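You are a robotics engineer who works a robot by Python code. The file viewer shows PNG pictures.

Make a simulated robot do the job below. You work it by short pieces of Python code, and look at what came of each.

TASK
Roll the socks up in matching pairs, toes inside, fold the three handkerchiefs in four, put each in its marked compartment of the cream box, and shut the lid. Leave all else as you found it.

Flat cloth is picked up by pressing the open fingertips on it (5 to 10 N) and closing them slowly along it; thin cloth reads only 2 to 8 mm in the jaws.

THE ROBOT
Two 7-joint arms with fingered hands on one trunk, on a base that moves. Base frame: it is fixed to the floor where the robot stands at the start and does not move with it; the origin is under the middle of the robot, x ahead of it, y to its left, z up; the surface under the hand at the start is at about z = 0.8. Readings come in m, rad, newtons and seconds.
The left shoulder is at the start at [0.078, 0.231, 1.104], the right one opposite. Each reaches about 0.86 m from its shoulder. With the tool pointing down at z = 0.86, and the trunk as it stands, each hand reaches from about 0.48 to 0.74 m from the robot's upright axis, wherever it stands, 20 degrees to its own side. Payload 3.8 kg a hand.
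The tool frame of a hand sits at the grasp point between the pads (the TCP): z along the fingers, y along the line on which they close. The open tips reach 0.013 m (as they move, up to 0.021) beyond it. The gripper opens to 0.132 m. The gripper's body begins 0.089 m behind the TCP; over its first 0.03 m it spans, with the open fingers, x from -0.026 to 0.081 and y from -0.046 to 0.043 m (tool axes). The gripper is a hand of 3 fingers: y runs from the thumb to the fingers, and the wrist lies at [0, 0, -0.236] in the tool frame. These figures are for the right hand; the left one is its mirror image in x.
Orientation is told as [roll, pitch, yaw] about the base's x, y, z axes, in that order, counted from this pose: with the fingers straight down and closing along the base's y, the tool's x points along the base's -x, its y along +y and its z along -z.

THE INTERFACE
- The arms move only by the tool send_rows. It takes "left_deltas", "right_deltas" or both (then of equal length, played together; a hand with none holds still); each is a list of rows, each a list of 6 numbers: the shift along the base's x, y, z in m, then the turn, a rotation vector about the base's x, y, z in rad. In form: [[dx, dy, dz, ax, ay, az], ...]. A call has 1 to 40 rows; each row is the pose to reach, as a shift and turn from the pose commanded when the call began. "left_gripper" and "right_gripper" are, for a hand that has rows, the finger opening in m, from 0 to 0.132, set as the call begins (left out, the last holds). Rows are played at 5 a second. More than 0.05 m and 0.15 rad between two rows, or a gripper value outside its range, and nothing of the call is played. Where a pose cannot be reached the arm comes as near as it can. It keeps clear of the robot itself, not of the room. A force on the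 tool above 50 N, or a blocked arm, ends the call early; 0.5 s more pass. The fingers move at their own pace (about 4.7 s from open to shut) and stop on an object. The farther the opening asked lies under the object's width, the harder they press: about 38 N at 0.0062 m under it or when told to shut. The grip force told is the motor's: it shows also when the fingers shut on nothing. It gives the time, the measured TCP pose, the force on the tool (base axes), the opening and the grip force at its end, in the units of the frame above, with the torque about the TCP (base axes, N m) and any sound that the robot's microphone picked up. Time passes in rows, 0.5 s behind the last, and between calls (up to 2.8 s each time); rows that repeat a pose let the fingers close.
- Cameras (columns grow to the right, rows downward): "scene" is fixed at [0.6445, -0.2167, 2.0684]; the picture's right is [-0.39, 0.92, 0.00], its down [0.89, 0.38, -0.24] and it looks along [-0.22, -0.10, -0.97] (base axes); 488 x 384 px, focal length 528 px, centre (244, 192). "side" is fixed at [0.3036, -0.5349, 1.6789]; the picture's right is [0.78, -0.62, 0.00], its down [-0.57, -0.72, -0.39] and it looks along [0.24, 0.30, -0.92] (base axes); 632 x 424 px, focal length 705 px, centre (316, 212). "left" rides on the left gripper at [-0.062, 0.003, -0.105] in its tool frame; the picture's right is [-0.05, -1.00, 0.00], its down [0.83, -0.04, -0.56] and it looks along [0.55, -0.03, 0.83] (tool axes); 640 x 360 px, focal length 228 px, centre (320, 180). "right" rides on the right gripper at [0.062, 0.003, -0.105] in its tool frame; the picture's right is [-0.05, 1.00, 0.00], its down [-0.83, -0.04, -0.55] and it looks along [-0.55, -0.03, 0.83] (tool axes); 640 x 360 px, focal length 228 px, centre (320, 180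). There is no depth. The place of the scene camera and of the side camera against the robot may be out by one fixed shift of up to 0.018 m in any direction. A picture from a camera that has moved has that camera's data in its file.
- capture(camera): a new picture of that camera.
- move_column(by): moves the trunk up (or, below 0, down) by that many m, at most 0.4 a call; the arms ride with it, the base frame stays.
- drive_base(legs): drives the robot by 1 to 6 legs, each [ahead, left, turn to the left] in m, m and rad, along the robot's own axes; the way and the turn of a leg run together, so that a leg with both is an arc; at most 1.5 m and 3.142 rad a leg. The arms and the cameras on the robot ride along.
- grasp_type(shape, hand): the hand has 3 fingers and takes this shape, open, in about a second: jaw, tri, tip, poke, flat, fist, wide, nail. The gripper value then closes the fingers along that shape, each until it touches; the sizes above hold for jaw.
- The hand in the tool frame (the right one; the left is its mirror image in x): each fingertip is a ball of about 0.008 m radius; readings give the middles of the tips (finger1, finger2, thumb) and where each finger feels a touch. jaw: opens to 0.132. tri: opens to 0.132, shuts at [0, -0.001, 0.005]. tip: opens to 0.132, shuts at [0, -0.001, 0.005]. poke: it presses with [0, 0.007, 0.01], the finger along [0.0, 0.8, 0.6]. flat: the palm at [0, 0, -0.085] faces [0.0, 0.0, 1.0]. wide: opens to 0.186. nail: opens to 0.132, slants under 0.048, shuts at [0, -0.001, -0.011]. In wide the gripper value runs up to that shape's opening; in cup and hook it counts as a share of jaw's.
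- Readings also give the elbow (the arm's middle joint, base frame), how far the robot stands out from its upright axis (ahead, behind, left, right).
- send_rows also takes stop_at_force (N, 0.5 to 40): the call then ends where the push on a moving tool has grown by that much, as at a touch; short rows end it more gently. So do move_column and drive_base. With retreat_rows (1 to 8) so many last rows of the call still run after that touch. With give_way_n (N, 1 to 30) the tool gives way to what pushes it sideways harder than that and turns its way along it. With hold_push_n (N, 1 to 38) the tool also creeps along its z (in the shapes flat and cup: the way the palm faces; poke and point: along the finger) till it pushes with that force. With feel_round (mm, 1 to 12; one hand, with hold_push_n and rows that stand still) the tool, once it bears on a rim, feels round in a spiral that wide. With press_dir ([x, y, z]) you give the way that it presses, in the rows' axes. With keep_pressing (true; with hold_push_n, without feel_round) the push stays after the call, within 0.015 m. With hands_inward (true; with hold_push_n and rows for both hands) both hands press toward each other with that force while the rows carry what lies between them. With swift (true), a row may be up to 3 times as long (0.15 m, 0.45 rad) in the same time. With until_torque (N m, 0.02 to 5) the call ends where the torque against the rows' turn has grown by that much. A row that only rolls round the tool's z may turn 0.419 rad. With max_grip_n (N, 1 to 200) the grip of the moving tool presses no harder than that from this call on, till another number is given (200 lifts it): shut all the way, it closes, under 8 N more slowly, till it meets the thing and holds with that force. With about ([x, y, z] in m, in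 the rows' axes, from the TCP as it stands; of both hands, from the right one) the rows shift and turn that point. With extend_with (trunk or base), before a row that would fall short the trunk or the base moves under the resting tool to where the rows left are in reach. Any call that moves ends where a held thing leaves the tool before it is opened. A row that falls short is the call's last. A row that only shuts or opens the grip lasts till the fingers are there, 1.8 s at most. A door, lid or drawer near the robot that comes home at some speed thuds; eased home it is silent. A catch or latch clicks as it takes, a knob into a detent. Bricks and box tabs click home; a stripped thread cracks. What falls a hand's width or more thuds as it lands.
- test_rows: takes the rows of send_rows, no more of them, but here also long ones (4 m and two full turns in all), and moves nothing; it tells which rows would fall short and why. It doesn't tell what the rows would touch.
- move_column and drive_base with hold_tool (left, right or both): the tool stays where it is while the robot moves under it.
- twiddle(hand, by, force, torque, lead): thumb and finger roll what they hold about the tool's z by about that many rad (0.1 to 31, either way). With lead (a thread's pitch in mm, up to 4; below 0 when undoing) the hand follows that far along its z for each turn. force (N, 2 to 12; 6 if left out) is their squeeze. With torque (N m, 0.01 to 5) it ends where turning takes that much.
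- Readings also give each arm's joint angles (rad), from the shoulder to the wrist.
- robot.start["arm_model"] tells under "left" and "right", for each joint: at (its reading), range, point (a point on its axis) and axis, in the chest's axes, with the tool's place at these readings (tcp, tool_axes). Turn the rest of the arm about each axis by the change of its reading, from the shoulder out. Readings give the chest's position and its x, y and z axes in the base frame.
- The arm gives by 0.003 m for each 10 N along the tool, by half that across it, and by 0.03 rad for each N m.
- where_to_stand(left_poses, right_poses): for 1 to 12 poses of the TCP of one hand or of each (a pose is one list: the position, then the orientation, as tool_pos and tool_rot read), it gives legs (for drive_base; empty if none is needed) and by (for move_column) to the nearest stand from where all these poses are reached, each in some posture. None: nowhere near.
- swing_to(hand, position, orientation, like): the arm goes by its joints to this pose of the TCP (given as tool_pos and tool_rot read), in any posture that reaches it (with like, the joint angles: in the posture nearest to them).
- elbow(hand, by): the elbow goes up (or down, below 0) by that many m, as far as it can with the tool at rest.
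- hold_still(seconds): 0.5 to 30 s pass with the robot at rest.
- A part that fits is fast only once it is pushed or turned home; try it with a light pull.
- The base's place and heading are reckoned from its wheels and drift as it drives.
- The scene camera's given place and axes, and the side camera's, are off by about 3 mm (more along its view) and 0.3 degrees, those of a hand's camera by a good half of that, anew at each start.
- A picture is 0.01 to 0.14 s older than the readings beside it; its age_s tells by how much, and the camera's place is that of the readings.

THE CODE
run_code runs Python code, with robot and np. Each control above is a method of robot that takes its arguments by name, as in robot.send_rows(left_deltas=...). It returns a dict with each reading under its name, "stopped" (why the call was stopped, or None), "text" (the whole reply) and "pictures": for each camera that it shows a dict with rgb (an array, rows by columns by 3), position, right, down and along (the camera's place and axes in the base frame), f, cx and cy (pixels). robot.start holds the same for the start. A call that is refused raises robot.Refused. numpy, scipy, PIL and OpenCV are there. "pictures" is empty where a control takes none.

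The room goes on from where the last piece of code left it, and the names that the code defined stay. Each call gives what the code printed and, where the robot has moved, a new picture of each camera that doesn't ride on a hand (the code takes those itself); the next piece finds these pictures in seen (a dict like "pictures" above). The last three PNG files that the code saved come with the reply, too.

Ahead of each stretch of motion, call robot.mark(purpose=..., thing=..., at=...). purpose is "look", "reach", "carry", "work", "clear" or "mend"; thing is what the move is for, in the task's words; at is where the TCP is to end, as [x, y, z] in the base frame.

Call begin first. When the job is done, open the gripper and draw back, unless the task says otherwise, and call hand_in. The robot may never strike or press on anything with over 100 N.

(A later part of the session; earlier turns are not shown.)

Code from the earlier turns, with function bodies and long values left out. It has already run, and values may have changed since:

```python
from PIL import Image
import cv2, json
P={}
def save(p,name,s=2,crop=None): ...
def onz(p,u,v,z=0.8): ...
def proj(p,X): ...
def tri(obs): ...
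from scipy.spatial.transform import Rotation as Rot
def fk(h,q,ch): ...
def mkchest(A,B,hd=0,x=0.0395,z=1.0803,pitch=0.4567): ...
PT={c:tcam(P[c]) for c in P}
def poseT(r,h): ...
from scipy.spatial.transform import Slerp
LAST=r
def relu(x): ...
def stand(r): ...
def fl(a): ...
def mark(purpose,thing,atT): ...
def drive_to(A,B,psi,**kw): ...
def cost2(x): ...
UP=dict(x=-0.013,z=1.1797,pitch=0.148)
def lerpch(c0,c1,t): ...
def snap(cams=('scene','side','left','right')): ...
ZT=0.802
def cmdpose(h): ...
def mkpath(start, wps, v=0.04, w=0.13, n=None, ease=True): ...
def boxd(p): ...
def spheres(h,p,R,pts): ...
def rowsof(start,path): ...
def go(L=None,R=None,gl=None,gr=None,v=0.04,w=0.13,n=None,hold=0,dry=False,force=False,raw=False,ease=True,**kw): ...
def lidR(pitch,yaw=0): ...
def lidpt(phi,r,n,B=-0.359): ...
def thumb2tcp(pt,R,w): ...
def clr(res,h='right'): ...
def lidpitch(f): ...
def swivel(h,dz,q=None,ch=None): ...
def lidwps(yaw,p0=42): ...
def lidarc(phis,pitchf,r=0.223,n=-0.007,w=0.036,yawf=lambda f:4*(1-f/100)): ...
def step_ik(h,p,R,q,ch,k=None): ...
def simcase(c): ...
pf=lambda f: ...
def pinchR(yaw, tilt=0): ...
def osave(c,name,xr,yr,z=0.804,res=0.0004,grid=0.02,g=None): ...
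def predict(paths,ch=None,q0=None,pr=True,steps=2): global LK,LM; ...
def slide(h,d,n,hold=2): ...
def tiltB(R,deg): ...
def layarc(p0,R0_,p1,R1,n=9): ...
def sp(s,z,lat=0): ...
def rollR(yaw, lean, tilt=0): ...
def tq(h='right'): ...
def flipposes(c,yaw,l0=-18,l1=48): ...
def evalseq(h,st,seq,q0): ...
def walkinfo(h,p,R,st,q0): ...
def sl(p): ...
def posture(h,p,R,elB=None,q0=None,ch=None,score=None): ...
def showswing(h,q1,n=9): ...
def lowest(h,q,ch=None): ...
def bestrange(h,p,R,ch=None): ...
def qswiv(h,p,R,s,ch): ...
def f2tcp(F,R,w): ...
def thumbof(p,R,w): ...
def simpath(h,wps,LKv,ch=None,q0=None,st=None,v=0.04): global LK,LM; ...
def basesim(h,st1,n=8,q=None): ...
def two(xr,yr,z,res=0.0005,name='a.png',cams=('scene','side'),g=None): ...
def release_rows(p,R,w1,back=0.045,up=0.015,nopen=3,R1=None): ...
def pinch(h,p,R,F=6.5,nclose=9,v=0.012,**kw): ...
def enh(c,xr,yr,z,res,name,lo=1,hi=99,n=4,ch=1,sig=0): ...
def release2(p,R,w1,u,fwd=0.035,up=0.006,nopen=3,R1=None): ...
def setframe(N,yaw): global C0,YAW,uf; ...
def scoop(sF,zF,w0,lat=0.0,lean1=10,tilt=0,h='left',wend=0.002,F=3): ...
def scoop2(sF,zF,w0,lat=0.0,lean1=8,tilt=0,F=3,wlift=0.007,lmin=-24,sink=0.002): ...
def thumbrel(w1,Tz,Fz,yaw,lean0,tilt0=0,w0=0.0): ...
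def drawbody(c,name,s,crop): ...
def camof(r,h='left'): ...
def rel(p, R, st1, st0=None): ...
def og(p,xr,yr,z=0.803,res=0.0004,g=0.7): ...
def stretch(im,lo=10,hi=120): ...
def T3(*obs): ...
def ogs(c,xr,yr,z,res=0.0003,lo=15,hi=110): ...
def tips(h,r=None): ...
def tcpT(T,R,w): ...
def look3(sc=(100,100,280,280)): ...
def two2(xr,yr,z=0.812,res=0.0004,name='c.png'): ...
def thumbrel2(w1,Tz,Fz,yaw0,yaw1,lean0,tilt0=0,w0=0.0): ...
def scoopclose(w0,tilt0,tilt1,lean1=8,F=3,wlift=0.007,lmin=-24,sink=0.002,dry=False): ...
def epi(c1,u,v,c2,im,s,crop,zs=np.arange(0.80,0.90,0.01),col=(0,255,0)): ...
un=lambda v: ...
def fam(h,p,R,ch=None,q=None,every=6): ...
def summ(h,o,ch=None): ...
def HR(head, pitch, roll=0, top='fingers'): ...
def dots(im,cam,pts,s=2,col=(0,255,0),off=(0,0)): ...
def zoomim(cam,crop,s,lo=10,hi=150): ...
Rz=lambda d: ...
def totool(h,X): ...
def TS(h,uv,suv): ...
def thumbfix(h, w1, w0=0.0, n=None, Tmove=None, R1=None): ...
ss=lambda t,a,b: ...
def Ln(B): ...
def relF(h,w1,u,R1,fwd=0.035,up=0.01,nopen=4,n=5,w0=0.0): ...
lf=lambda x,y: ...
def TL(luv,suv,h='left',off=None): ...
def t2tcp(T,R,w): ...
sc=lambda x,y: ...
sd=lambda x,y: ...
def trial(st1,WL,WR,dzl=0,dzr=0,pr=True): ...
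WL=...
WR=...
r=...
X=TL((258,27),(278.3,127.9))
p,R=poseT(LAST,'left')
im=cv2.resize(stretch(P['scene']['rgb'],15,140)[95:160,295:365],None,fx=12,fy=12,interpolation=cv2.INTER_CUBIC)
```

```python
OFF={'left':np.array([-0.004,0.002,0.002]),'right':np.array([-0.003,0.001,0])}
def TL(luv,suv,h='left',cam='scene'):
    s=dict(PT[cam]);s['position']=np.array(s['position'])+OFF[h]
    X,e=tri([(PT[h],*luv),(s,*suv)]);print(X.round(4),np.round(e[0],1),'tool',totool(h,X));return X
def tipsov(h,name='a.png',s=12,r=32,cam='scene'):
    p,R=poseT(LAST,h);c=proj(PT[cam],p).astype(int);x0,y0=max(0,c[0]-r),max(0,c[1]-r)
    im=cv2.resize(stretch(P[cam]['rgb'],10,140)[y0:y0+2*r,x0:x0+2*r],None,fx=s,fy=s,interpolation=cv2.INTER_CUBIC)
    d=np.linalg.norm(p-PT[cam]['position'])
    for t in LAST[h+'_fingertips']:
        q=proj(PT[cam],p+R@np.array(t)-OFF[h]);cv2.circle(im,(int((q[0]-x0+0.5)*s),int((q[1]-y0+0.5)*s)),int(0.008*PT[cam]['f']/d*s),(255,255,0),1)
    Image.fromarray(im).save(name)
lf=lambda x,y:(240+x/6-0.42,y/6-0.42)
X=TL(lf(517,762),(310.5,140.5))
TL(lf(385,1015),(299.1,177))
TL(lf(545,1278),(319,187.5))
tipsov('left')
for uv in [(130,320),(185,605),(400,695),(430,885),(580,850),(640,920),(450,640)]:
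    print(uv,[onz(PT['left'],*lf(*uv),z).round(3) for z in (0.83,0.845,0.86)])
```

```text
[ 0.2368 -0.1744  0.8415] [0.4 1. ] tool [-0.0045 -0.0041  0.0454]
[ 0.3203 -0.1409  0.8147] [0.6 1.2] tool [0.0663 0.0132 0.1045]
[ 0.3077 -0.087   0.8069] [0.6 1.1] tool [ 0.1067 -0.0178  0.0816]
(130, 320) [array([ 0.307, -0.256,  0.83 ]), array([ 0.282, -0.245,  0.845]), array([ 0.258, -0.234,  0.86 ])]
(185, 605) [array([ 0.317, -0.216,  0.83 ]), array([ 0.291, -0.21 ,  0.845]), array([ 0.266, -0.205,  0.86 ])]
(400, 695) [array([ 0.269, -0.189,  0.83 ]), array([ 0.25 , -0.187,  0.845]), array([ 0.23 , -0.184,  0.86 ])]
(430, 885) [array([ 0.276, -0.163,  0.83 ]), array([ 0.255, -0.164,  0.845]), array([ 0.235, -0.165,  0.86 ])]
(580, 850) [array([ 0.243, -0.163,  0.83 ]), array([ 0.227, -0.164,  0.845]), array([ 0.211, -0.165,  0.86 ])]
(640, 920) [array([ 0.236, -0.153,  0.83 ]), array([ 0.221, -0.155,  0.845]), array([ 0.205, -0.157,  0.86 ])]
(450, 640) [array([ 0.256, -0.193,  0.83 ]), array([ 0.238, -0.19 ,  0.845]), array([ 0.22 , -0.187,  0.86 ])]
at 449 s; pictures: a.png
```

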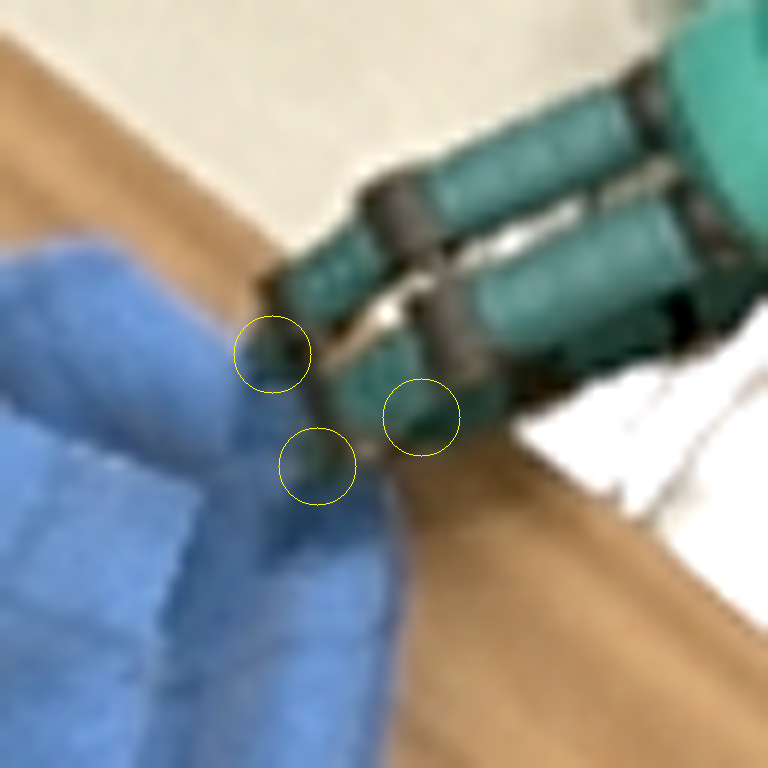

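```python
Rg=HR(-60,48)
W=[(t2tcp((0.222,-0.140,0.858),HR(-48,48),0.03),HR(-48,48)),(t2tcp((0.239,-0.152,0.836),Rg,0.03),Rg)]
mark('reach','blue handkerchief',t2tcp((0.253,-0.181,0.834),Rg,0.03))
r=go(L=W,v=0.016,w=0.12)
snap();save(stretch(P['left']['rgb'],10,150),'b.png',5,(220,20,440,230));tipsov('left')
```

```text
pred left 6 rows; err 0.000 wallL 0.095 wallR 0.421 back 0.648 table 0.081 box 0.276 atlim [] el [-0.047  0.193  0.938] q [ 0.78  0.29 -0.66  1.66  0.82 -1.09 -0.21]
t 451.0 stand [-0.25  -0.114  5.555] stopped: None
  L p [ 0.2448 -0.1629  0.8564] z [ 0.37 -0.64 -0.67] y [ 0.33 -0.58  0.74] w 0.0309 gf 0.0 F [-1.1 -0.   0.1] el [-0.047  0.194  0.938] q [ 0.78  0.3  -0.66  1.66  0.82 -1.09 -0.21]
  R p [ 0.3639 -0.3002  0.9649] z [ 0.28  0.02 -0.96] y [0.96 0.08 0.28] w 0.0306 gf 0.1 F [-0.8  0.3 -0.3] el [ 0.08  -0.484  1.092] q [ 1.13  0.8  -0.56  1.48  0.99 -1.73  0.65]
   > left joints allow a turn about the tool's z of: [6.283, -2.094]
   > stops so far: 2
at 451 s; pictures: scene, side, b.png, a.png
```

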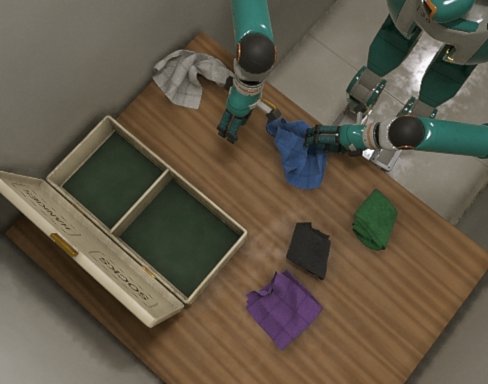

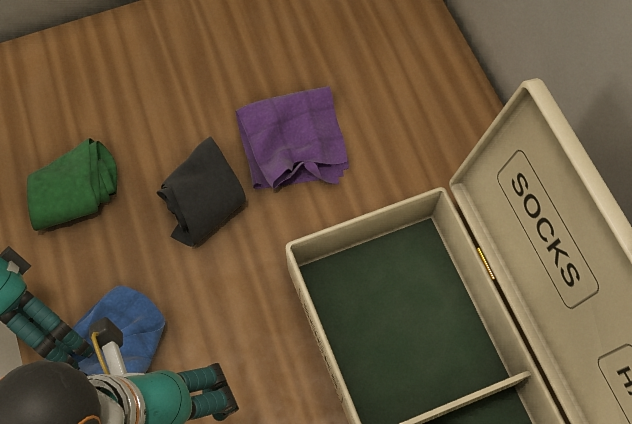

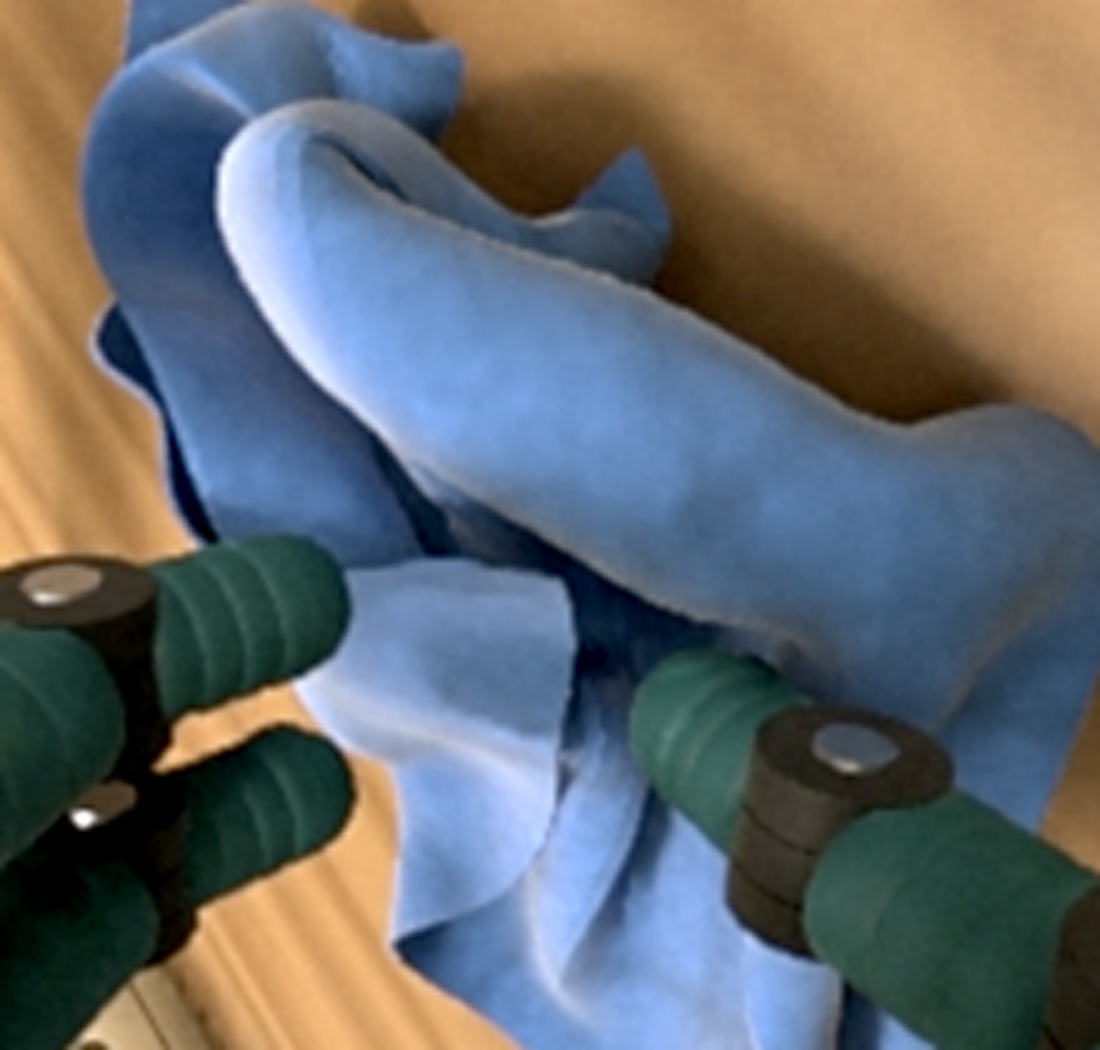

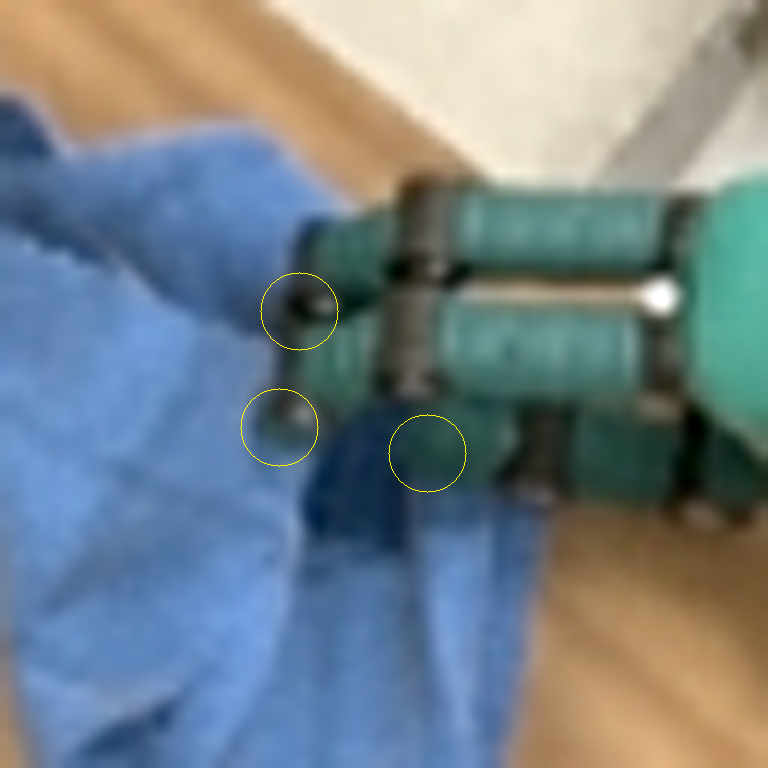

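```python
print(proj(PT['left'],np.array([0.2368,-0.1744,0.8415])),(332.6,135.2))
W=[(t2tcp((0.243,-0.159,0.829),Rg,0.03),Rg),(t2tcp((0.249,-0.173,0.829),Rg,0.03),Rg),(t2tcp((0.254,-0.184,0.834),Rg,0.03),Rg)]
r=go(L=W,v=0.010)
snap();save(stretch(P['left']['rgb'],10,150),'b.png',5,(220,20,440,230));tipsov('left')
```

```text
[333.40485034 134.53577888] (332.6, 135.2)
 pred left 5 rows; err 0.000 wallL 0.100 wallR 0.426 back 0.633 table 0.074 box 0.258 atlim [] el [-0.032  0.164  0.945] q [ 0.84  0.21 -0.68  1.54  0.79 -1.06 -0.21]
t 452.5 stand [-0.25  -0.114  5.555] stopped: None
  L p [ 0.2597 -0.1947  0.8546] z [ 0.37 -0.64 -0.67] y [ 0.33 -0.58  0.74] w 0.0309 gf 0.1 F [-0.9 -0.1  0. ] el [-0.032  0.165  0.945] q [ 0.84  0.22 -0.68  1.54  0.79 -1.06 -0.21]
  R p [ 0.3638 -0.3002  0.9649] z [ 0.28  0.02 -0.96] y [0.96 0.08 0.28] w 0.0306 gf 0.1 F [-0.8  0.1 -0.5] el [ 0.08  -0.484  1.092] q [ 1.13  0.8  -0.56  1.48  0.99 -1.73  0.65]
   > left joints allow a turn about the tool's z of: [6.283, -1.92]
   > stops so far: 2
at 453 s; pictures: scene, side, b.png, a.png
```

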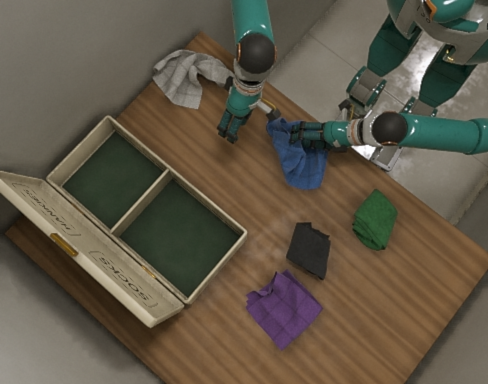

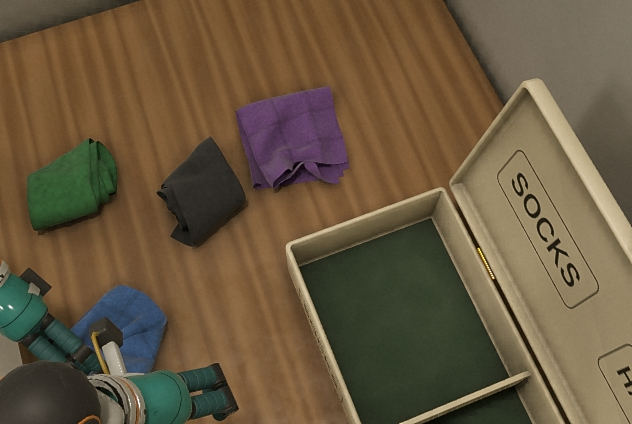

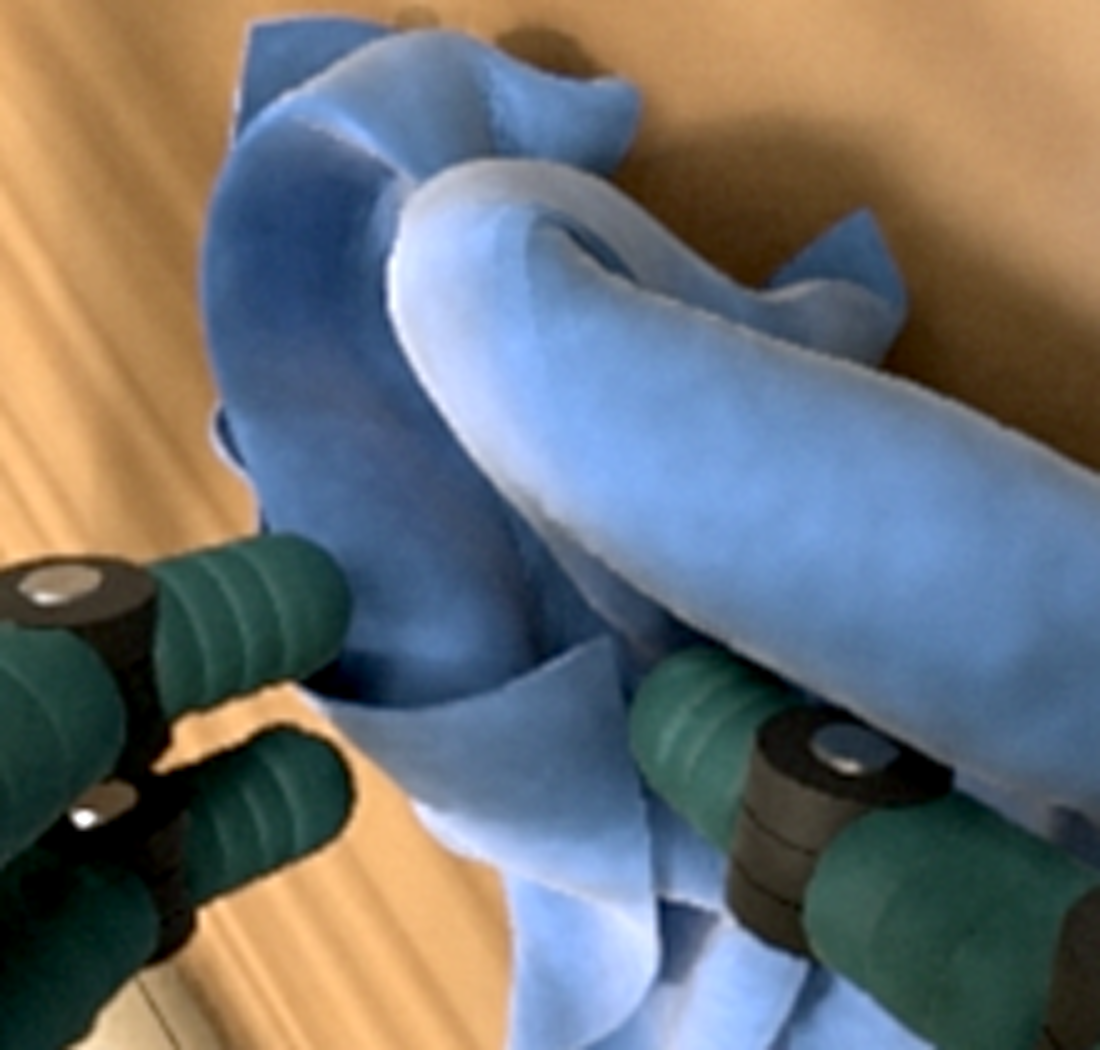

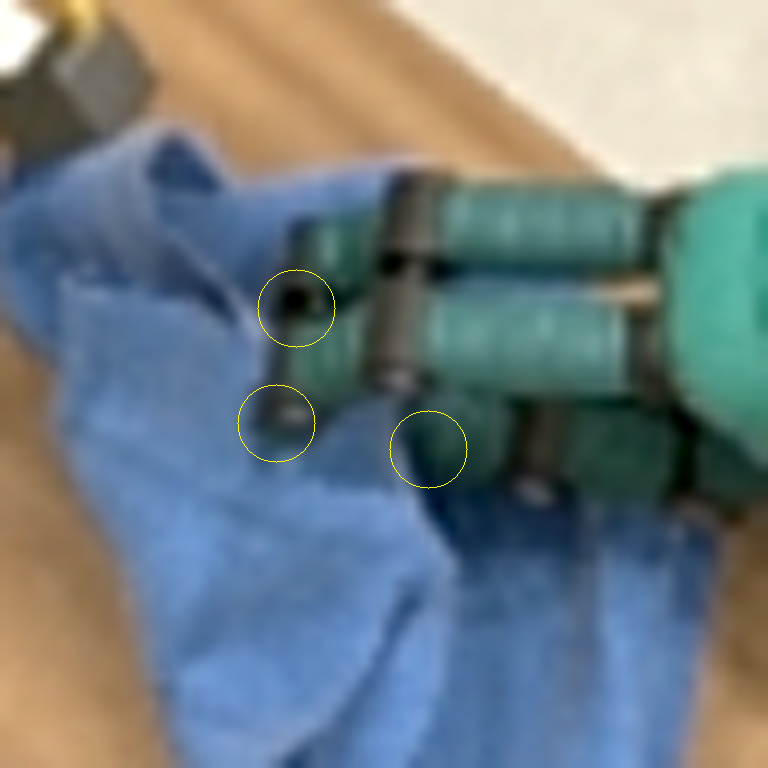

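```python
p,R=poseT(LAST,'left');c=proj(PT['scene'],p).astype(int);x0,y0=c[0]-20,c[1]-16;s=22
im=cv2.resize(stretch(P['scene']['rgb'],10,120)[y0:y0+40,x0:x0+40],None,fx=s,fy=s,interpolation=cv2.INTER_CUBIC)
lf=lambda x,y:(220+x/5-0.4,20+y/5-0.4)
for uv,col in [((610,637),(255,255,0)),((640,790),(255,0,0)),((657,965),(0,255,0)),((420,712),(255,0,255))]:
    for z in (0.82,0.83,0.84,0.85,0.86):
        X=onz(PT['left'],*lf(*uv),z);q=proj(PT['scene'],X-OFF['left']);xy=(int((q[0]-x0+0.5)*s),int((q[1]-y0+0.5)*s))
        cv2.circle(im,xy,3,col,-1);cv2.putText(im,'%d'%round(z*100),xy,0,0.4,col,1);print(uv,X.round(3),totool('left',X))
Image.fromarray(im).save('a.png');save(stretch(P['left']['rgb'],10,130),'b.png',10,(280,120,390,230))
```

```text
(610, 637) [ 0.271 -0.206  0.82 ] [ 0.0044 -0.0151  0.035 ]
(610, 637) [ 0.262 -0.202  0.83 ] [-0.0018 -0.0134  0.0219]
(610, 637) [ 0.252 -0.198  0.84 ] [-0.008  -0.0117  0.0088]
(610, 637) [ 0.243 -0.193  0.85 ] [-0.0141 -0.01   -0.0043]
(610, 637) [ 0.233 -0.189  0.86 ] [-0.0203 -0.0083 -0.0173]
(640, 790) [ 0.285 -0.189  0.82 ] [ 0.0245 -0.0209  0.0285]
(640, 790) [ 0.274 -0.186  0.83 ] [ 0.0165 -0.0187  0.016 ]
(640, 790) [ 0.263 -0.183  0.84 ] [ 0.0085 -0.0165  0.0035]
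(640, 790) [ 0.252 -0.18   0.85 ] [ 0.0004 -0.0142 -0.0089]
(640, 790) [ 0.241 -0.178  0.86 ] [-0.0076 -0.012  -0.0214]
(657, 965) [ 0.304 -0.168  0.82 ] [ 0.0517 -0.0262  0.0226]
(657, 965) [ 0.291 -0.167  0.83 ] [ 0.0411 -0.0235  0.0107]
(657, 965) [ 0.279 -0.167  0.84 ] [ 0.0306 -0.0207 -0.0012]
(657, 965) [ 0.266 -0.166  0.85 ] [ 0.02   -0.018  -0.0131]
(657, 965) [ 0.253 -0.165  0.86 ] [ 0.0095 -0.0153 -0.0251]
(420, 712) [ 0.318 -0.226  0.82 ] [0.0342 0.012  0.065 ]
(420, 712) [ 0.304 -0.22   0.83 ] [0.0253 0.0111 0.0492]
(420, 712) [ 0.29  -0.214  0.84 ] [0.0164 0.0103 0.0333]
(420, 712) [ 0.276 -0.208  0.85 ] [0.0074 0.0095 0.0174]
(420, 712) [ 0.262 -0.201  0.86 ] [-0.0015  0.0087  0.0016]
at 453 s; pictures: a.png, b.png
```

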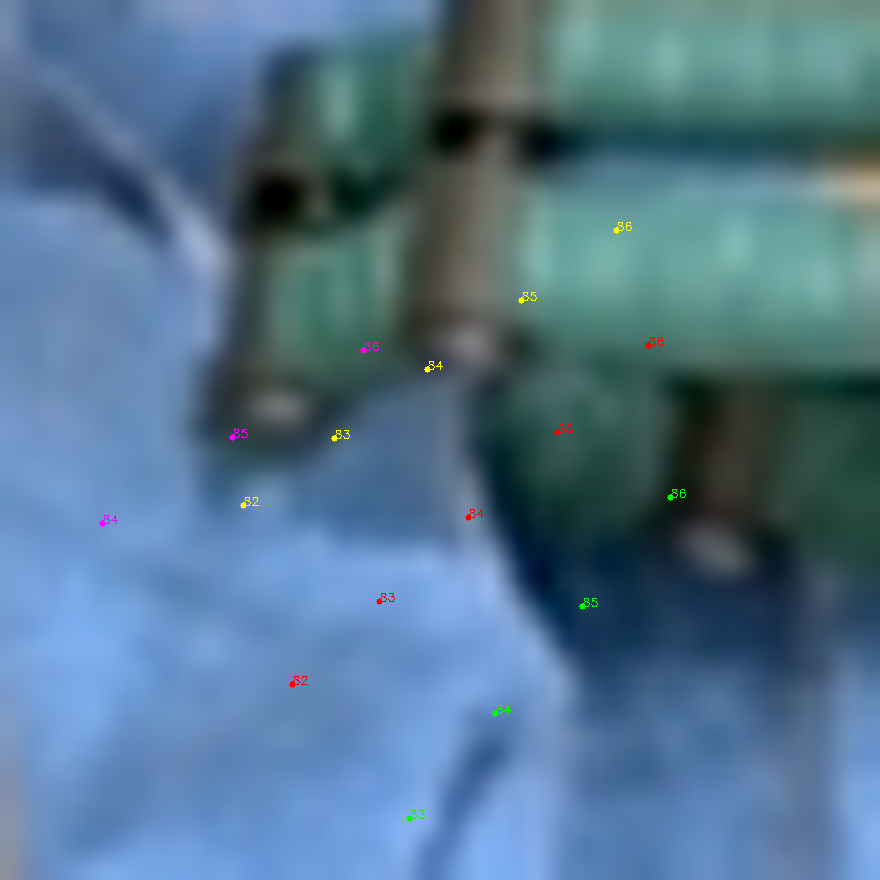

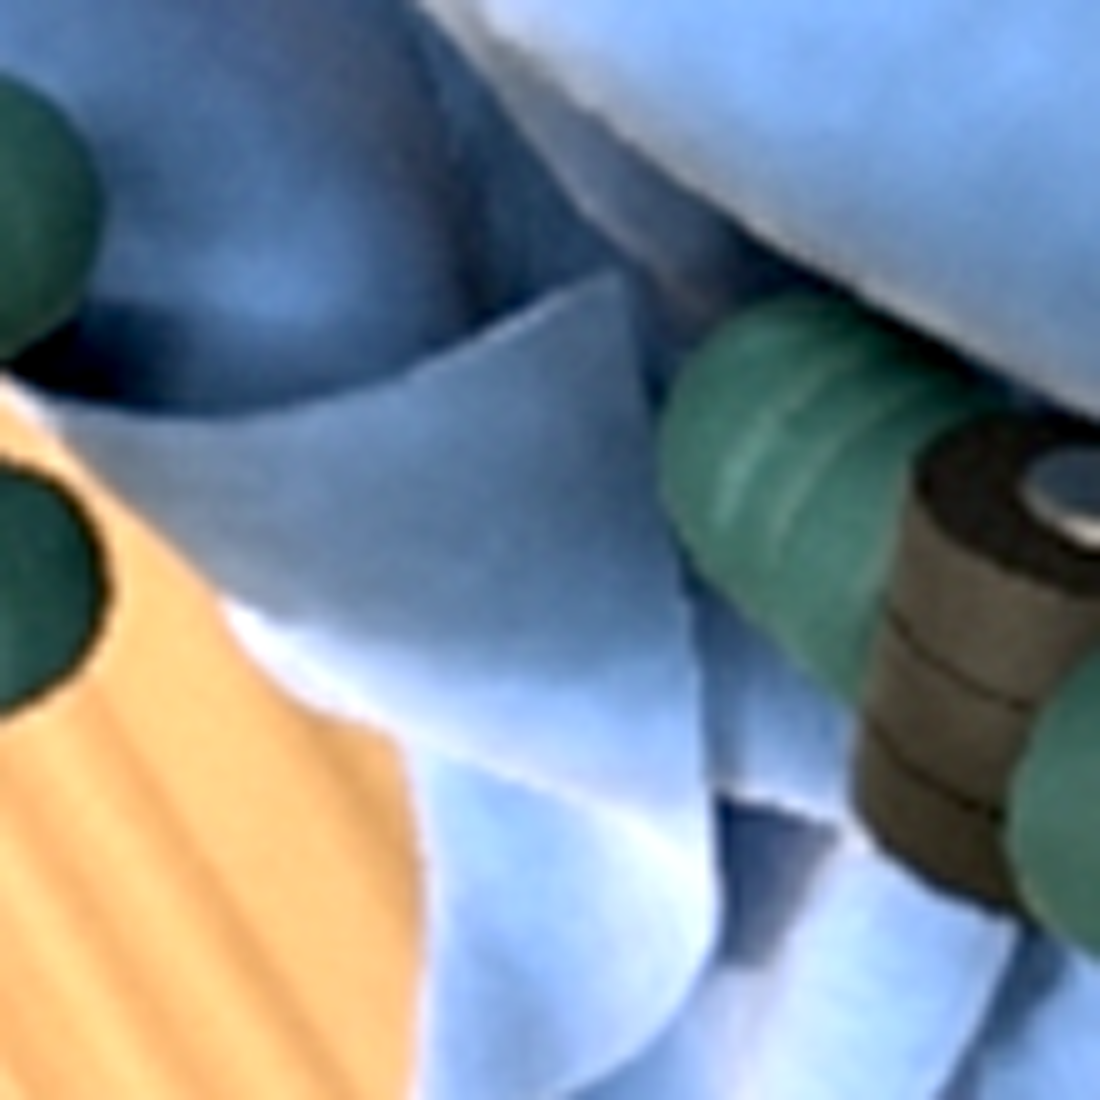

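```python
Rg2=HR(-52,48)
W=[(t2tcp((0.252,-0.184,0.826),Rg,0.03),Rg),(t2tcp((0.259,-0.191,0.825),Rg,0.03),HR(-56,48)),(t2tcp((0.268,-0.198,0.830),Rg2,0.03),Rg2)]
W[1]=(t2tcp((0.259,-0.191,0.825),W[1][1],0.03),W[1][1])
r=go(L=W,v=0.008,w=0.06)
snap();save(stretch(P['left']['rgb'],10,150),'b.png',5,(220,20,440,230));tipsov('left')
```

```text
pred left 6 rows; err 0.000 wallL 0.125 wallR 0.399 back 0.627 table 0.070 box 0.250 atlim [] el [-0.034  0.14   0.941] q [ 0.84  0.14 -0.68  1.5   0.61 -1.05 -0.05]
t 454.1 stand [-0.25  -0.114  5.555] stopped: None
  L p [ 0.2763 -0.2084  0.8503] z [ 0.46 -0.59 -0.67] y [ 0.41 -0.53  0.74] w 0.0309 gf 0.0 F [-0.9 -0.2 -0.3] el [-0.033  0.14   0.941] q [ 0.84  0.14 -0.68  1.5   0.61 -1.04 -0.05]
  R p [ 0.3639 -0.3002  0.9649] z [ 0.28  0.02 -0.96] y [0.96 0.08 0.28] w 0.0306 gf 0.1 F [-0.6  0.1 -0.6] el [ 0.08  -0.484  1.092] q [ 1.13  0.8  -0.56  1.48  0.99 -1.73  0.65]
   > left joints allow a turn about the tool's z of: [6.283, -1.396]
   > stops so far: 2
at 454 s; pictures: scene, side, b.png, a.png
```

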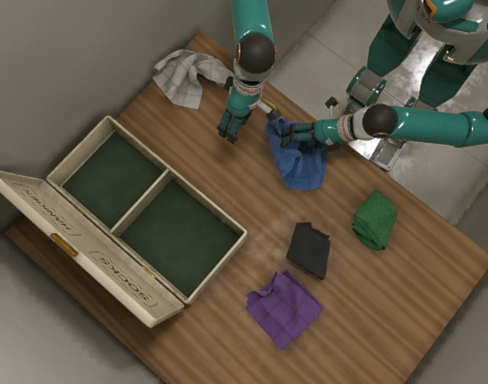

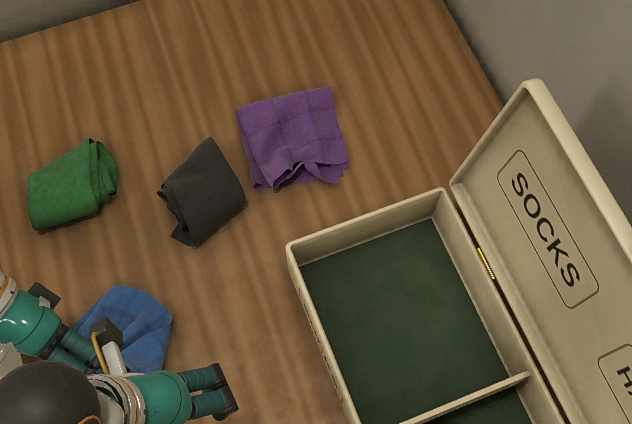

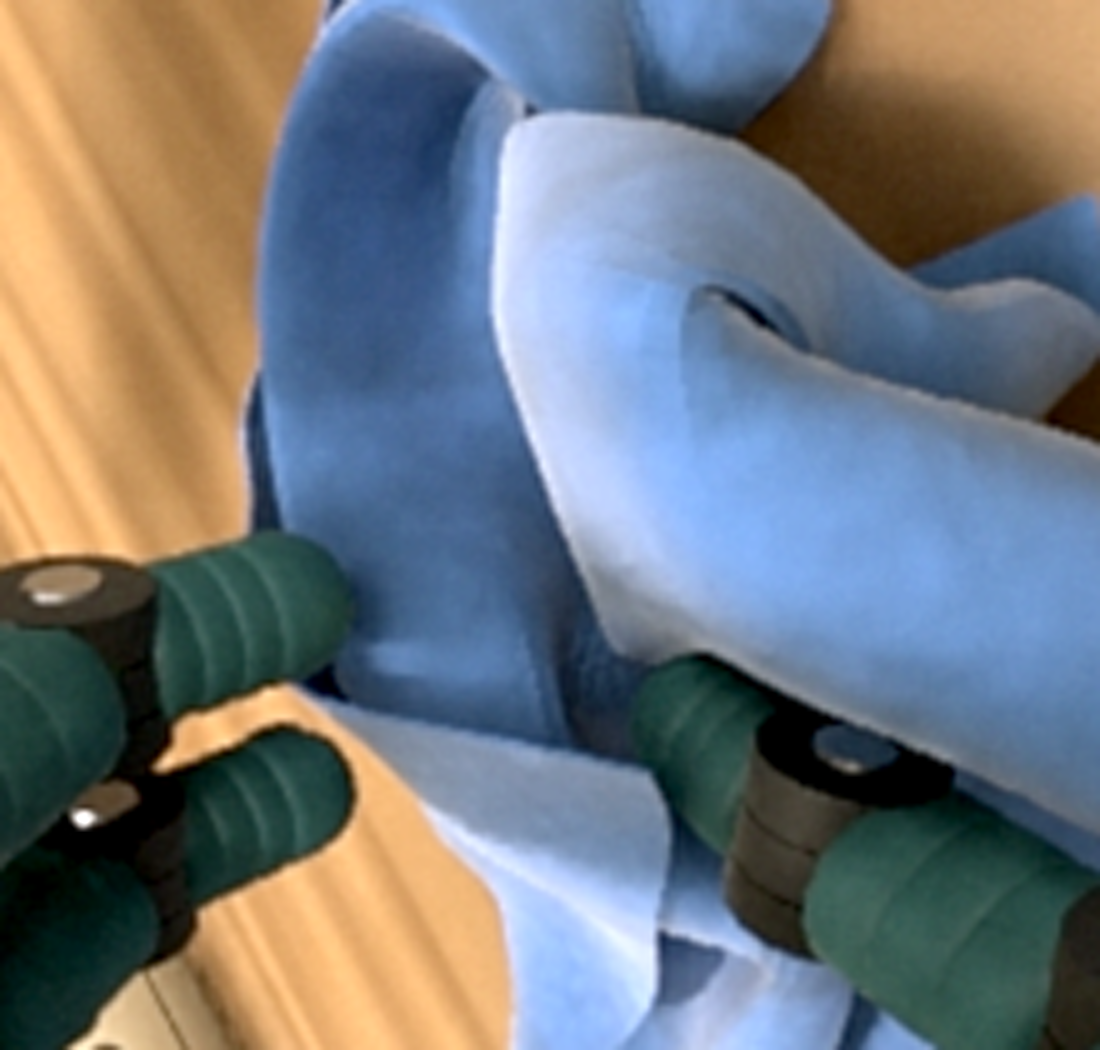

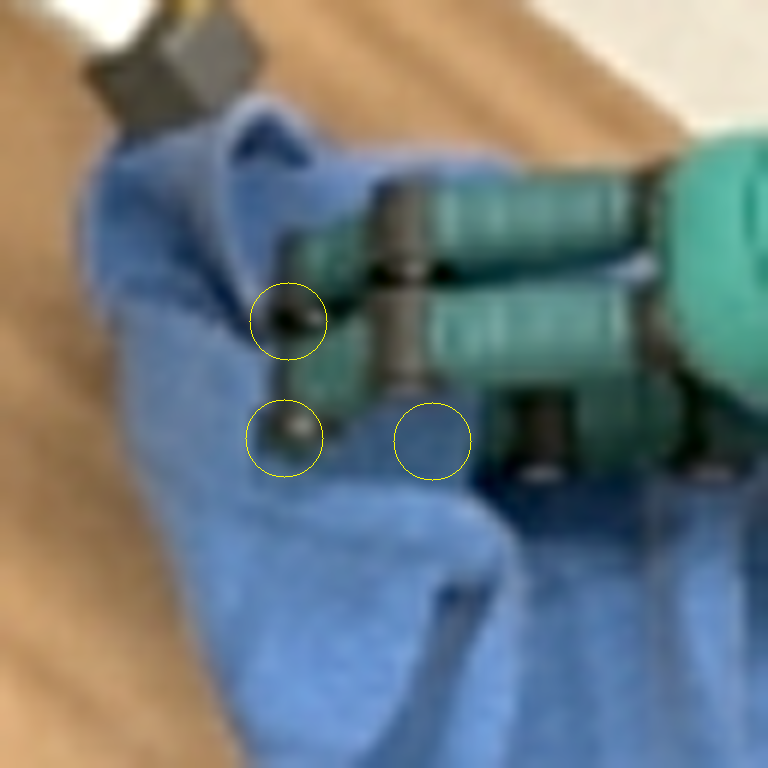

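```python
p,R=poseT(LAST,'left');c=proj(PT['scene'],p).astype(int);x0,y0=c[0]-20,c[1]-16;s=22
im=cv2.resize(stretch(P['scene']['rgb'],10,120)[y0:y0+40,x0:x0+40],None,fx=s,fy=s,interpolation=cv2.INTER_CUBIC)
for uv,col in [((650,770),(255,255,0)),((668,830),(255,0,0)),((657,1000),(0,255,0)),((500,735),(255,0,255)),((340,700),(0,255,255))]:
    for z in (0.83,0.84,0.85,0.86):
        X=onz(PT['left'],*lf(*uv),z);q=proj(PT['scene'],X-OFF['left']);xy=(int((q[0]-x0+0.5)*s),int((q[1]-y0+0.5)*s))
        cv2.circle(im,xy,3,col,-1);cv2.putText(im,'%d'%round(z*100),xy,0,0.4,col,1);print(uv,X.round(3),totool('left',X))
Image.fromarray(im).save('a.png');save(stretch(P['left']['rgb'],10,130),'b.png',10,(280,120,390,230))
```

```text
(650, 770) [ 0.281 -0.199  0.83 ] [ 0.0092 -0.0184  0.0099]
(650, 770) [ 0.27  -0.197  0.84 ] [ 0.0016 -0.0161 -0.0025]
(650, 770) [ 0.259 -0.196  0.85 ] [-0.006  -0.0138 -0.0149]
(650, 770) [ 0.248 -0.195  0.86 ] [-0.0137 -0.0115 -0.0272]
(668, 830) [ 0.283 -0.192  0.83 ] [ 0.0157 -0.021   0.0069]
(668, 830) [ 0.272 -0.191  0.84 ] [ 0.0074 -0.0185 -0.0052]
(668, 830) [ 0.261 -0.19   0.85 ] [-0.0009 -0.0159 -0.0172]
(668, 830) [ 0.25 -0.19  0.86] [-0.0093 -0.0133 -0.0293]
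(657, 1000) [ 0.302 -0.174  0.83 ] [ 0.0415 -0.0228  0.0048]
(657, 1000) [ 0.289 -0.175  0.84 ] [ 0.0304 -0.02   -0.007 ]
(657, 1000) [ 0.276 -0.176  0.85 ] [ 0.0193 -0.0173 -0.0188]
(657, 1000) [ 0.263 -0.178  0.86 ] [ 0.0082 -0.0145 -0.0307]
(500, 735) [ 0.303 -0.215  0.83 ] [ 0.0168 -0.0008  0.0294]
(500, 735) [ 0.29  -0.212  0.84 ] [ 0.0083 -0.0004  0.0149]
(500, 735) [ 0.276 -0.209  0.85 ] [-0.0001  0.      0.0005]
(500, 735) [ 0.263 -0.206  0.86 ] [-0.0086  0.0004 -0.014 ]
(340, 700) [ 0.335 -0.238  0.83 ] [0.0281 0.0247 0.0577]
(340, 700) [ 0.318 -0.232  0.84 ] [0.0184 0.0224 0.0402]
(340, 700) [ 0.302 -0.227  0.85 ] [0.0088 0.02   0.0227]
(340, 700) [ 0.285 -0.221  0.86 ] [-0.0009  0.0177  0.0052]
at 454 s; pictures: a.png, b.png
```

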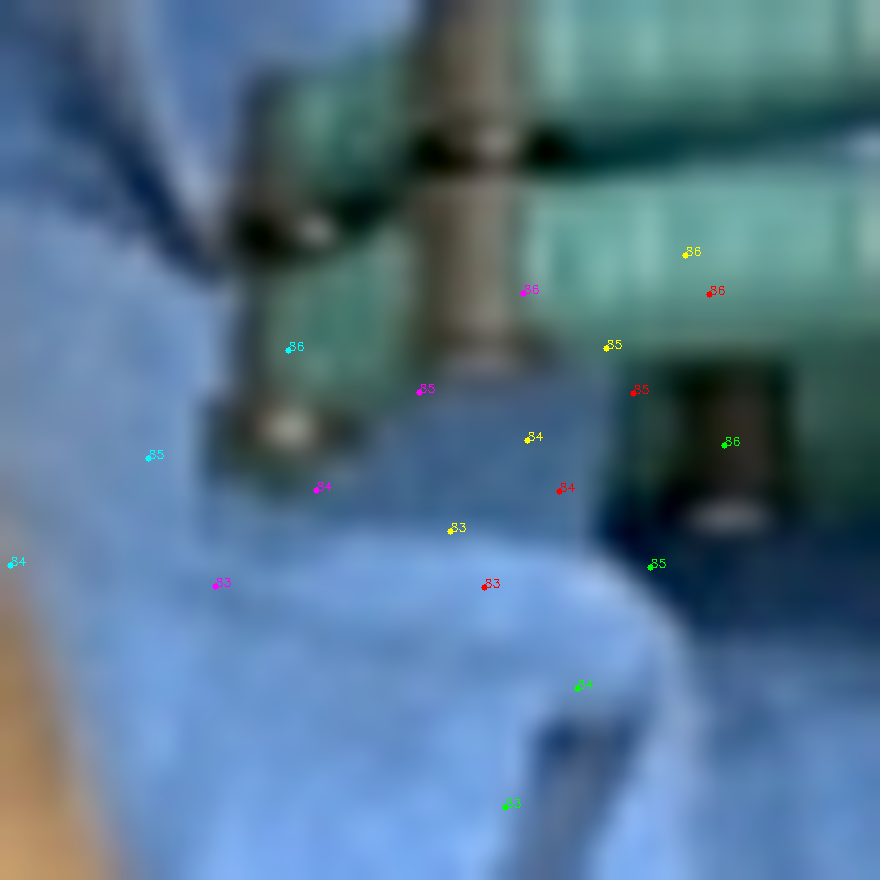

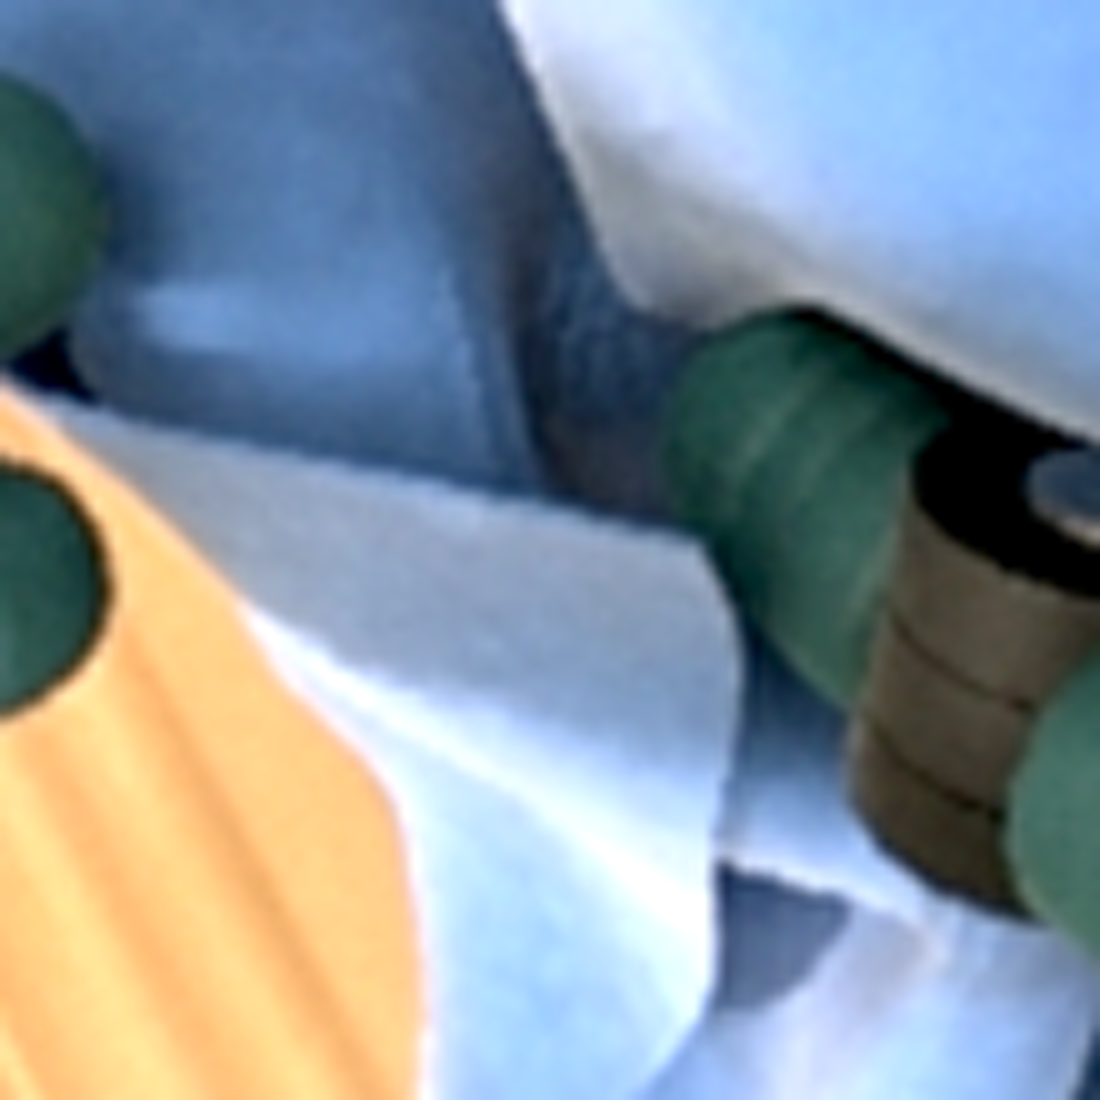

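```python
def closeT(h,w0,Tmove,n=8,R1=None):
    p,R=cmdpose(h);T0=p+R@np.array([0,-w0/2-0.009,0.004]);rows=[];sl_=Slerp([0,1],Rot.from_matrix([R,R if R1 is None else R1]))
    for k in range(1,n+1):
        w_=max(0,w0-0.0056*max(0,k-0.3));t=k/n;Rk=sl_(t).as_matrix()
        rows.append((T0+np.array(Tmove(t))-Rk@np.array([0,-w_/2-0.009,0.004]),Rk))
    return rows
rows=closeT('left',0.03,lambda t:np.array([0.0095,0.003,0.012])*ss(t,0,0.45))
r=go(L=rows,raw=True,gl=0.0);print(tips('left'))
snap();save(stretch(P['left']['rgb'],10,150),'b.png',5,(220,20,440,230))
```

```text
pred left 8 rows; err 0.000 wallL 0.142 wallR 0.401 back 0.621 table 0.076 box 0.245 atlim [] el [-0.033  0.148  0.942] q [ 0.84  0.16 -0.67  1.51  0.64 -1.05 -0.07]
t 456.4 stand [-0.25  -0.114  5.555] stopped: None
  L p [ 0.2791 -0.197   0.8513] z [ 0.46 -0.59 -0.67] y [ 0.41 -0.53  0.74] w 0.0000 gf 8.3 F [-0.9 -0.2 -0.2] el [-0.033  0.149  0.942] q [ 0.83  0.16 -0.67  1.51  0.64 -1.05 -0.07]
  R p [ 0.3638 -0.3002  0.9649] z [ 0.28  0.02 -0.96] y [0.96 0.08 0.28] w 0.0306 gf 0.0 F [-0.6  0.  -0.5] el [ 0.08  -0.484  1.092] q [ 1.13  0.8  -0.56  1.48  0.99 -1.73  0.65]
   > left_mean force: [-0.67, 0.08, -0.26]
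   > right_mean force: [-0.56, 0.34, -0.42]
   > left joints allow a turn about the tool's z of: [6.283, -1.571]
   > stops so far: 2
['left_fingertips: [[-0.0123, 0.0044, 0.0067], [0.0118, 0.0066, 0.0068], [-0.0002, -0.0054, 0.0064]]']
at 456 s; pictures: scene, side, b.png
```

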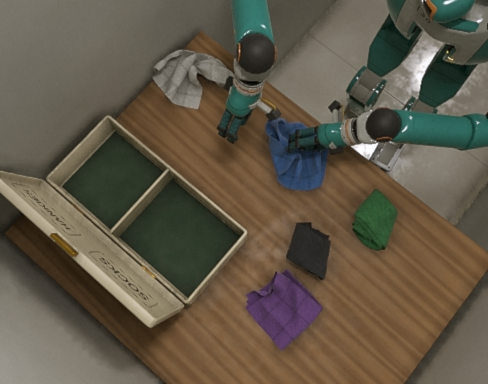

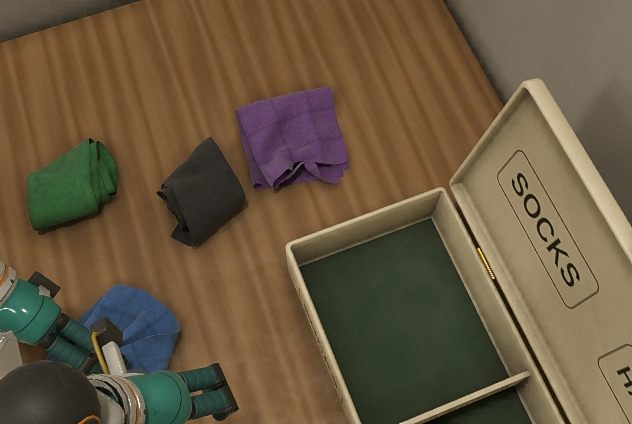

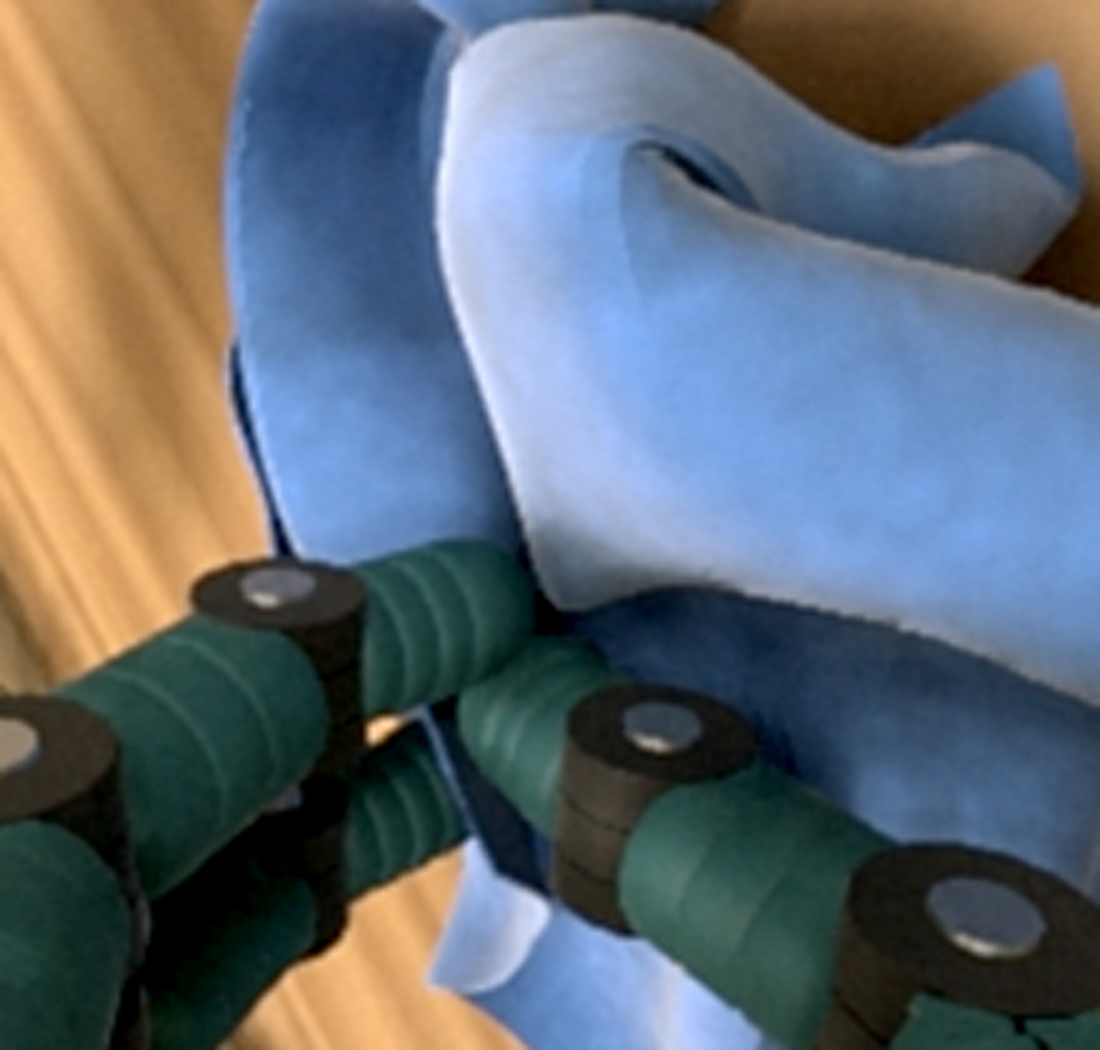

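```python
mark('work','blue handkerchief',(0.40,-0.12,1.22))
r=go(L=[((0.279,-0.19,0.90),HR(-50,52))],v=0.02);print(tips('left'))
snap();save(stretch(P['left']['rgb'],10,150),'b.png',6,(240,70,400,230));tipsov('left')
```

```text
pred left 4 rows; err 0.000 wallL 0.133 wallR 0.412 back 0.624 table 0.083 box 0.249 atlim [] el [-0.033  0.157  0.942] q [ 0.83  0.18 -0.63  1.64  0.61 -1.1   0.  ]
t 457.7 stand [-0.25  -0.114  5.555] stopped: None
  L p [ 0.2782 -0.1903  0.8997] z [ 0.51 -0.6  -0.62] y [ 0.39 -0.48  0.79] w 0.0000 gf 15.2 F [-0.2 -0.1  0. ] el [-0.033  0.157  0.943] q [ 0.83  0.18 -0.63  1.64  0.6  -1.1   0.  ]
  R p [ 0.3638 -0.3003  0.9648] z [ 0.28  0.02 -0.96] y [0.96 0.08 0.28] w 0.0306 gf 0.0 F [-0.7  0.2 -0.3] el [ 0.08  -0.484  1.092] q [ 1.13  0.8  -0.56  1.48  0.99 -1.73  0.65]
   > left joints allow a turn about the tool's z of: [6.109, -1.396]
   > stops so far: 2
['left_fingertips: [[-0.0124, 0.0016, 0.0043], [0.0118, 0.0066, 0.0068], [0.0001, -0.0028, 0.0051]]']
at 458 s; pictures: scene, side, b.png, a.png
```

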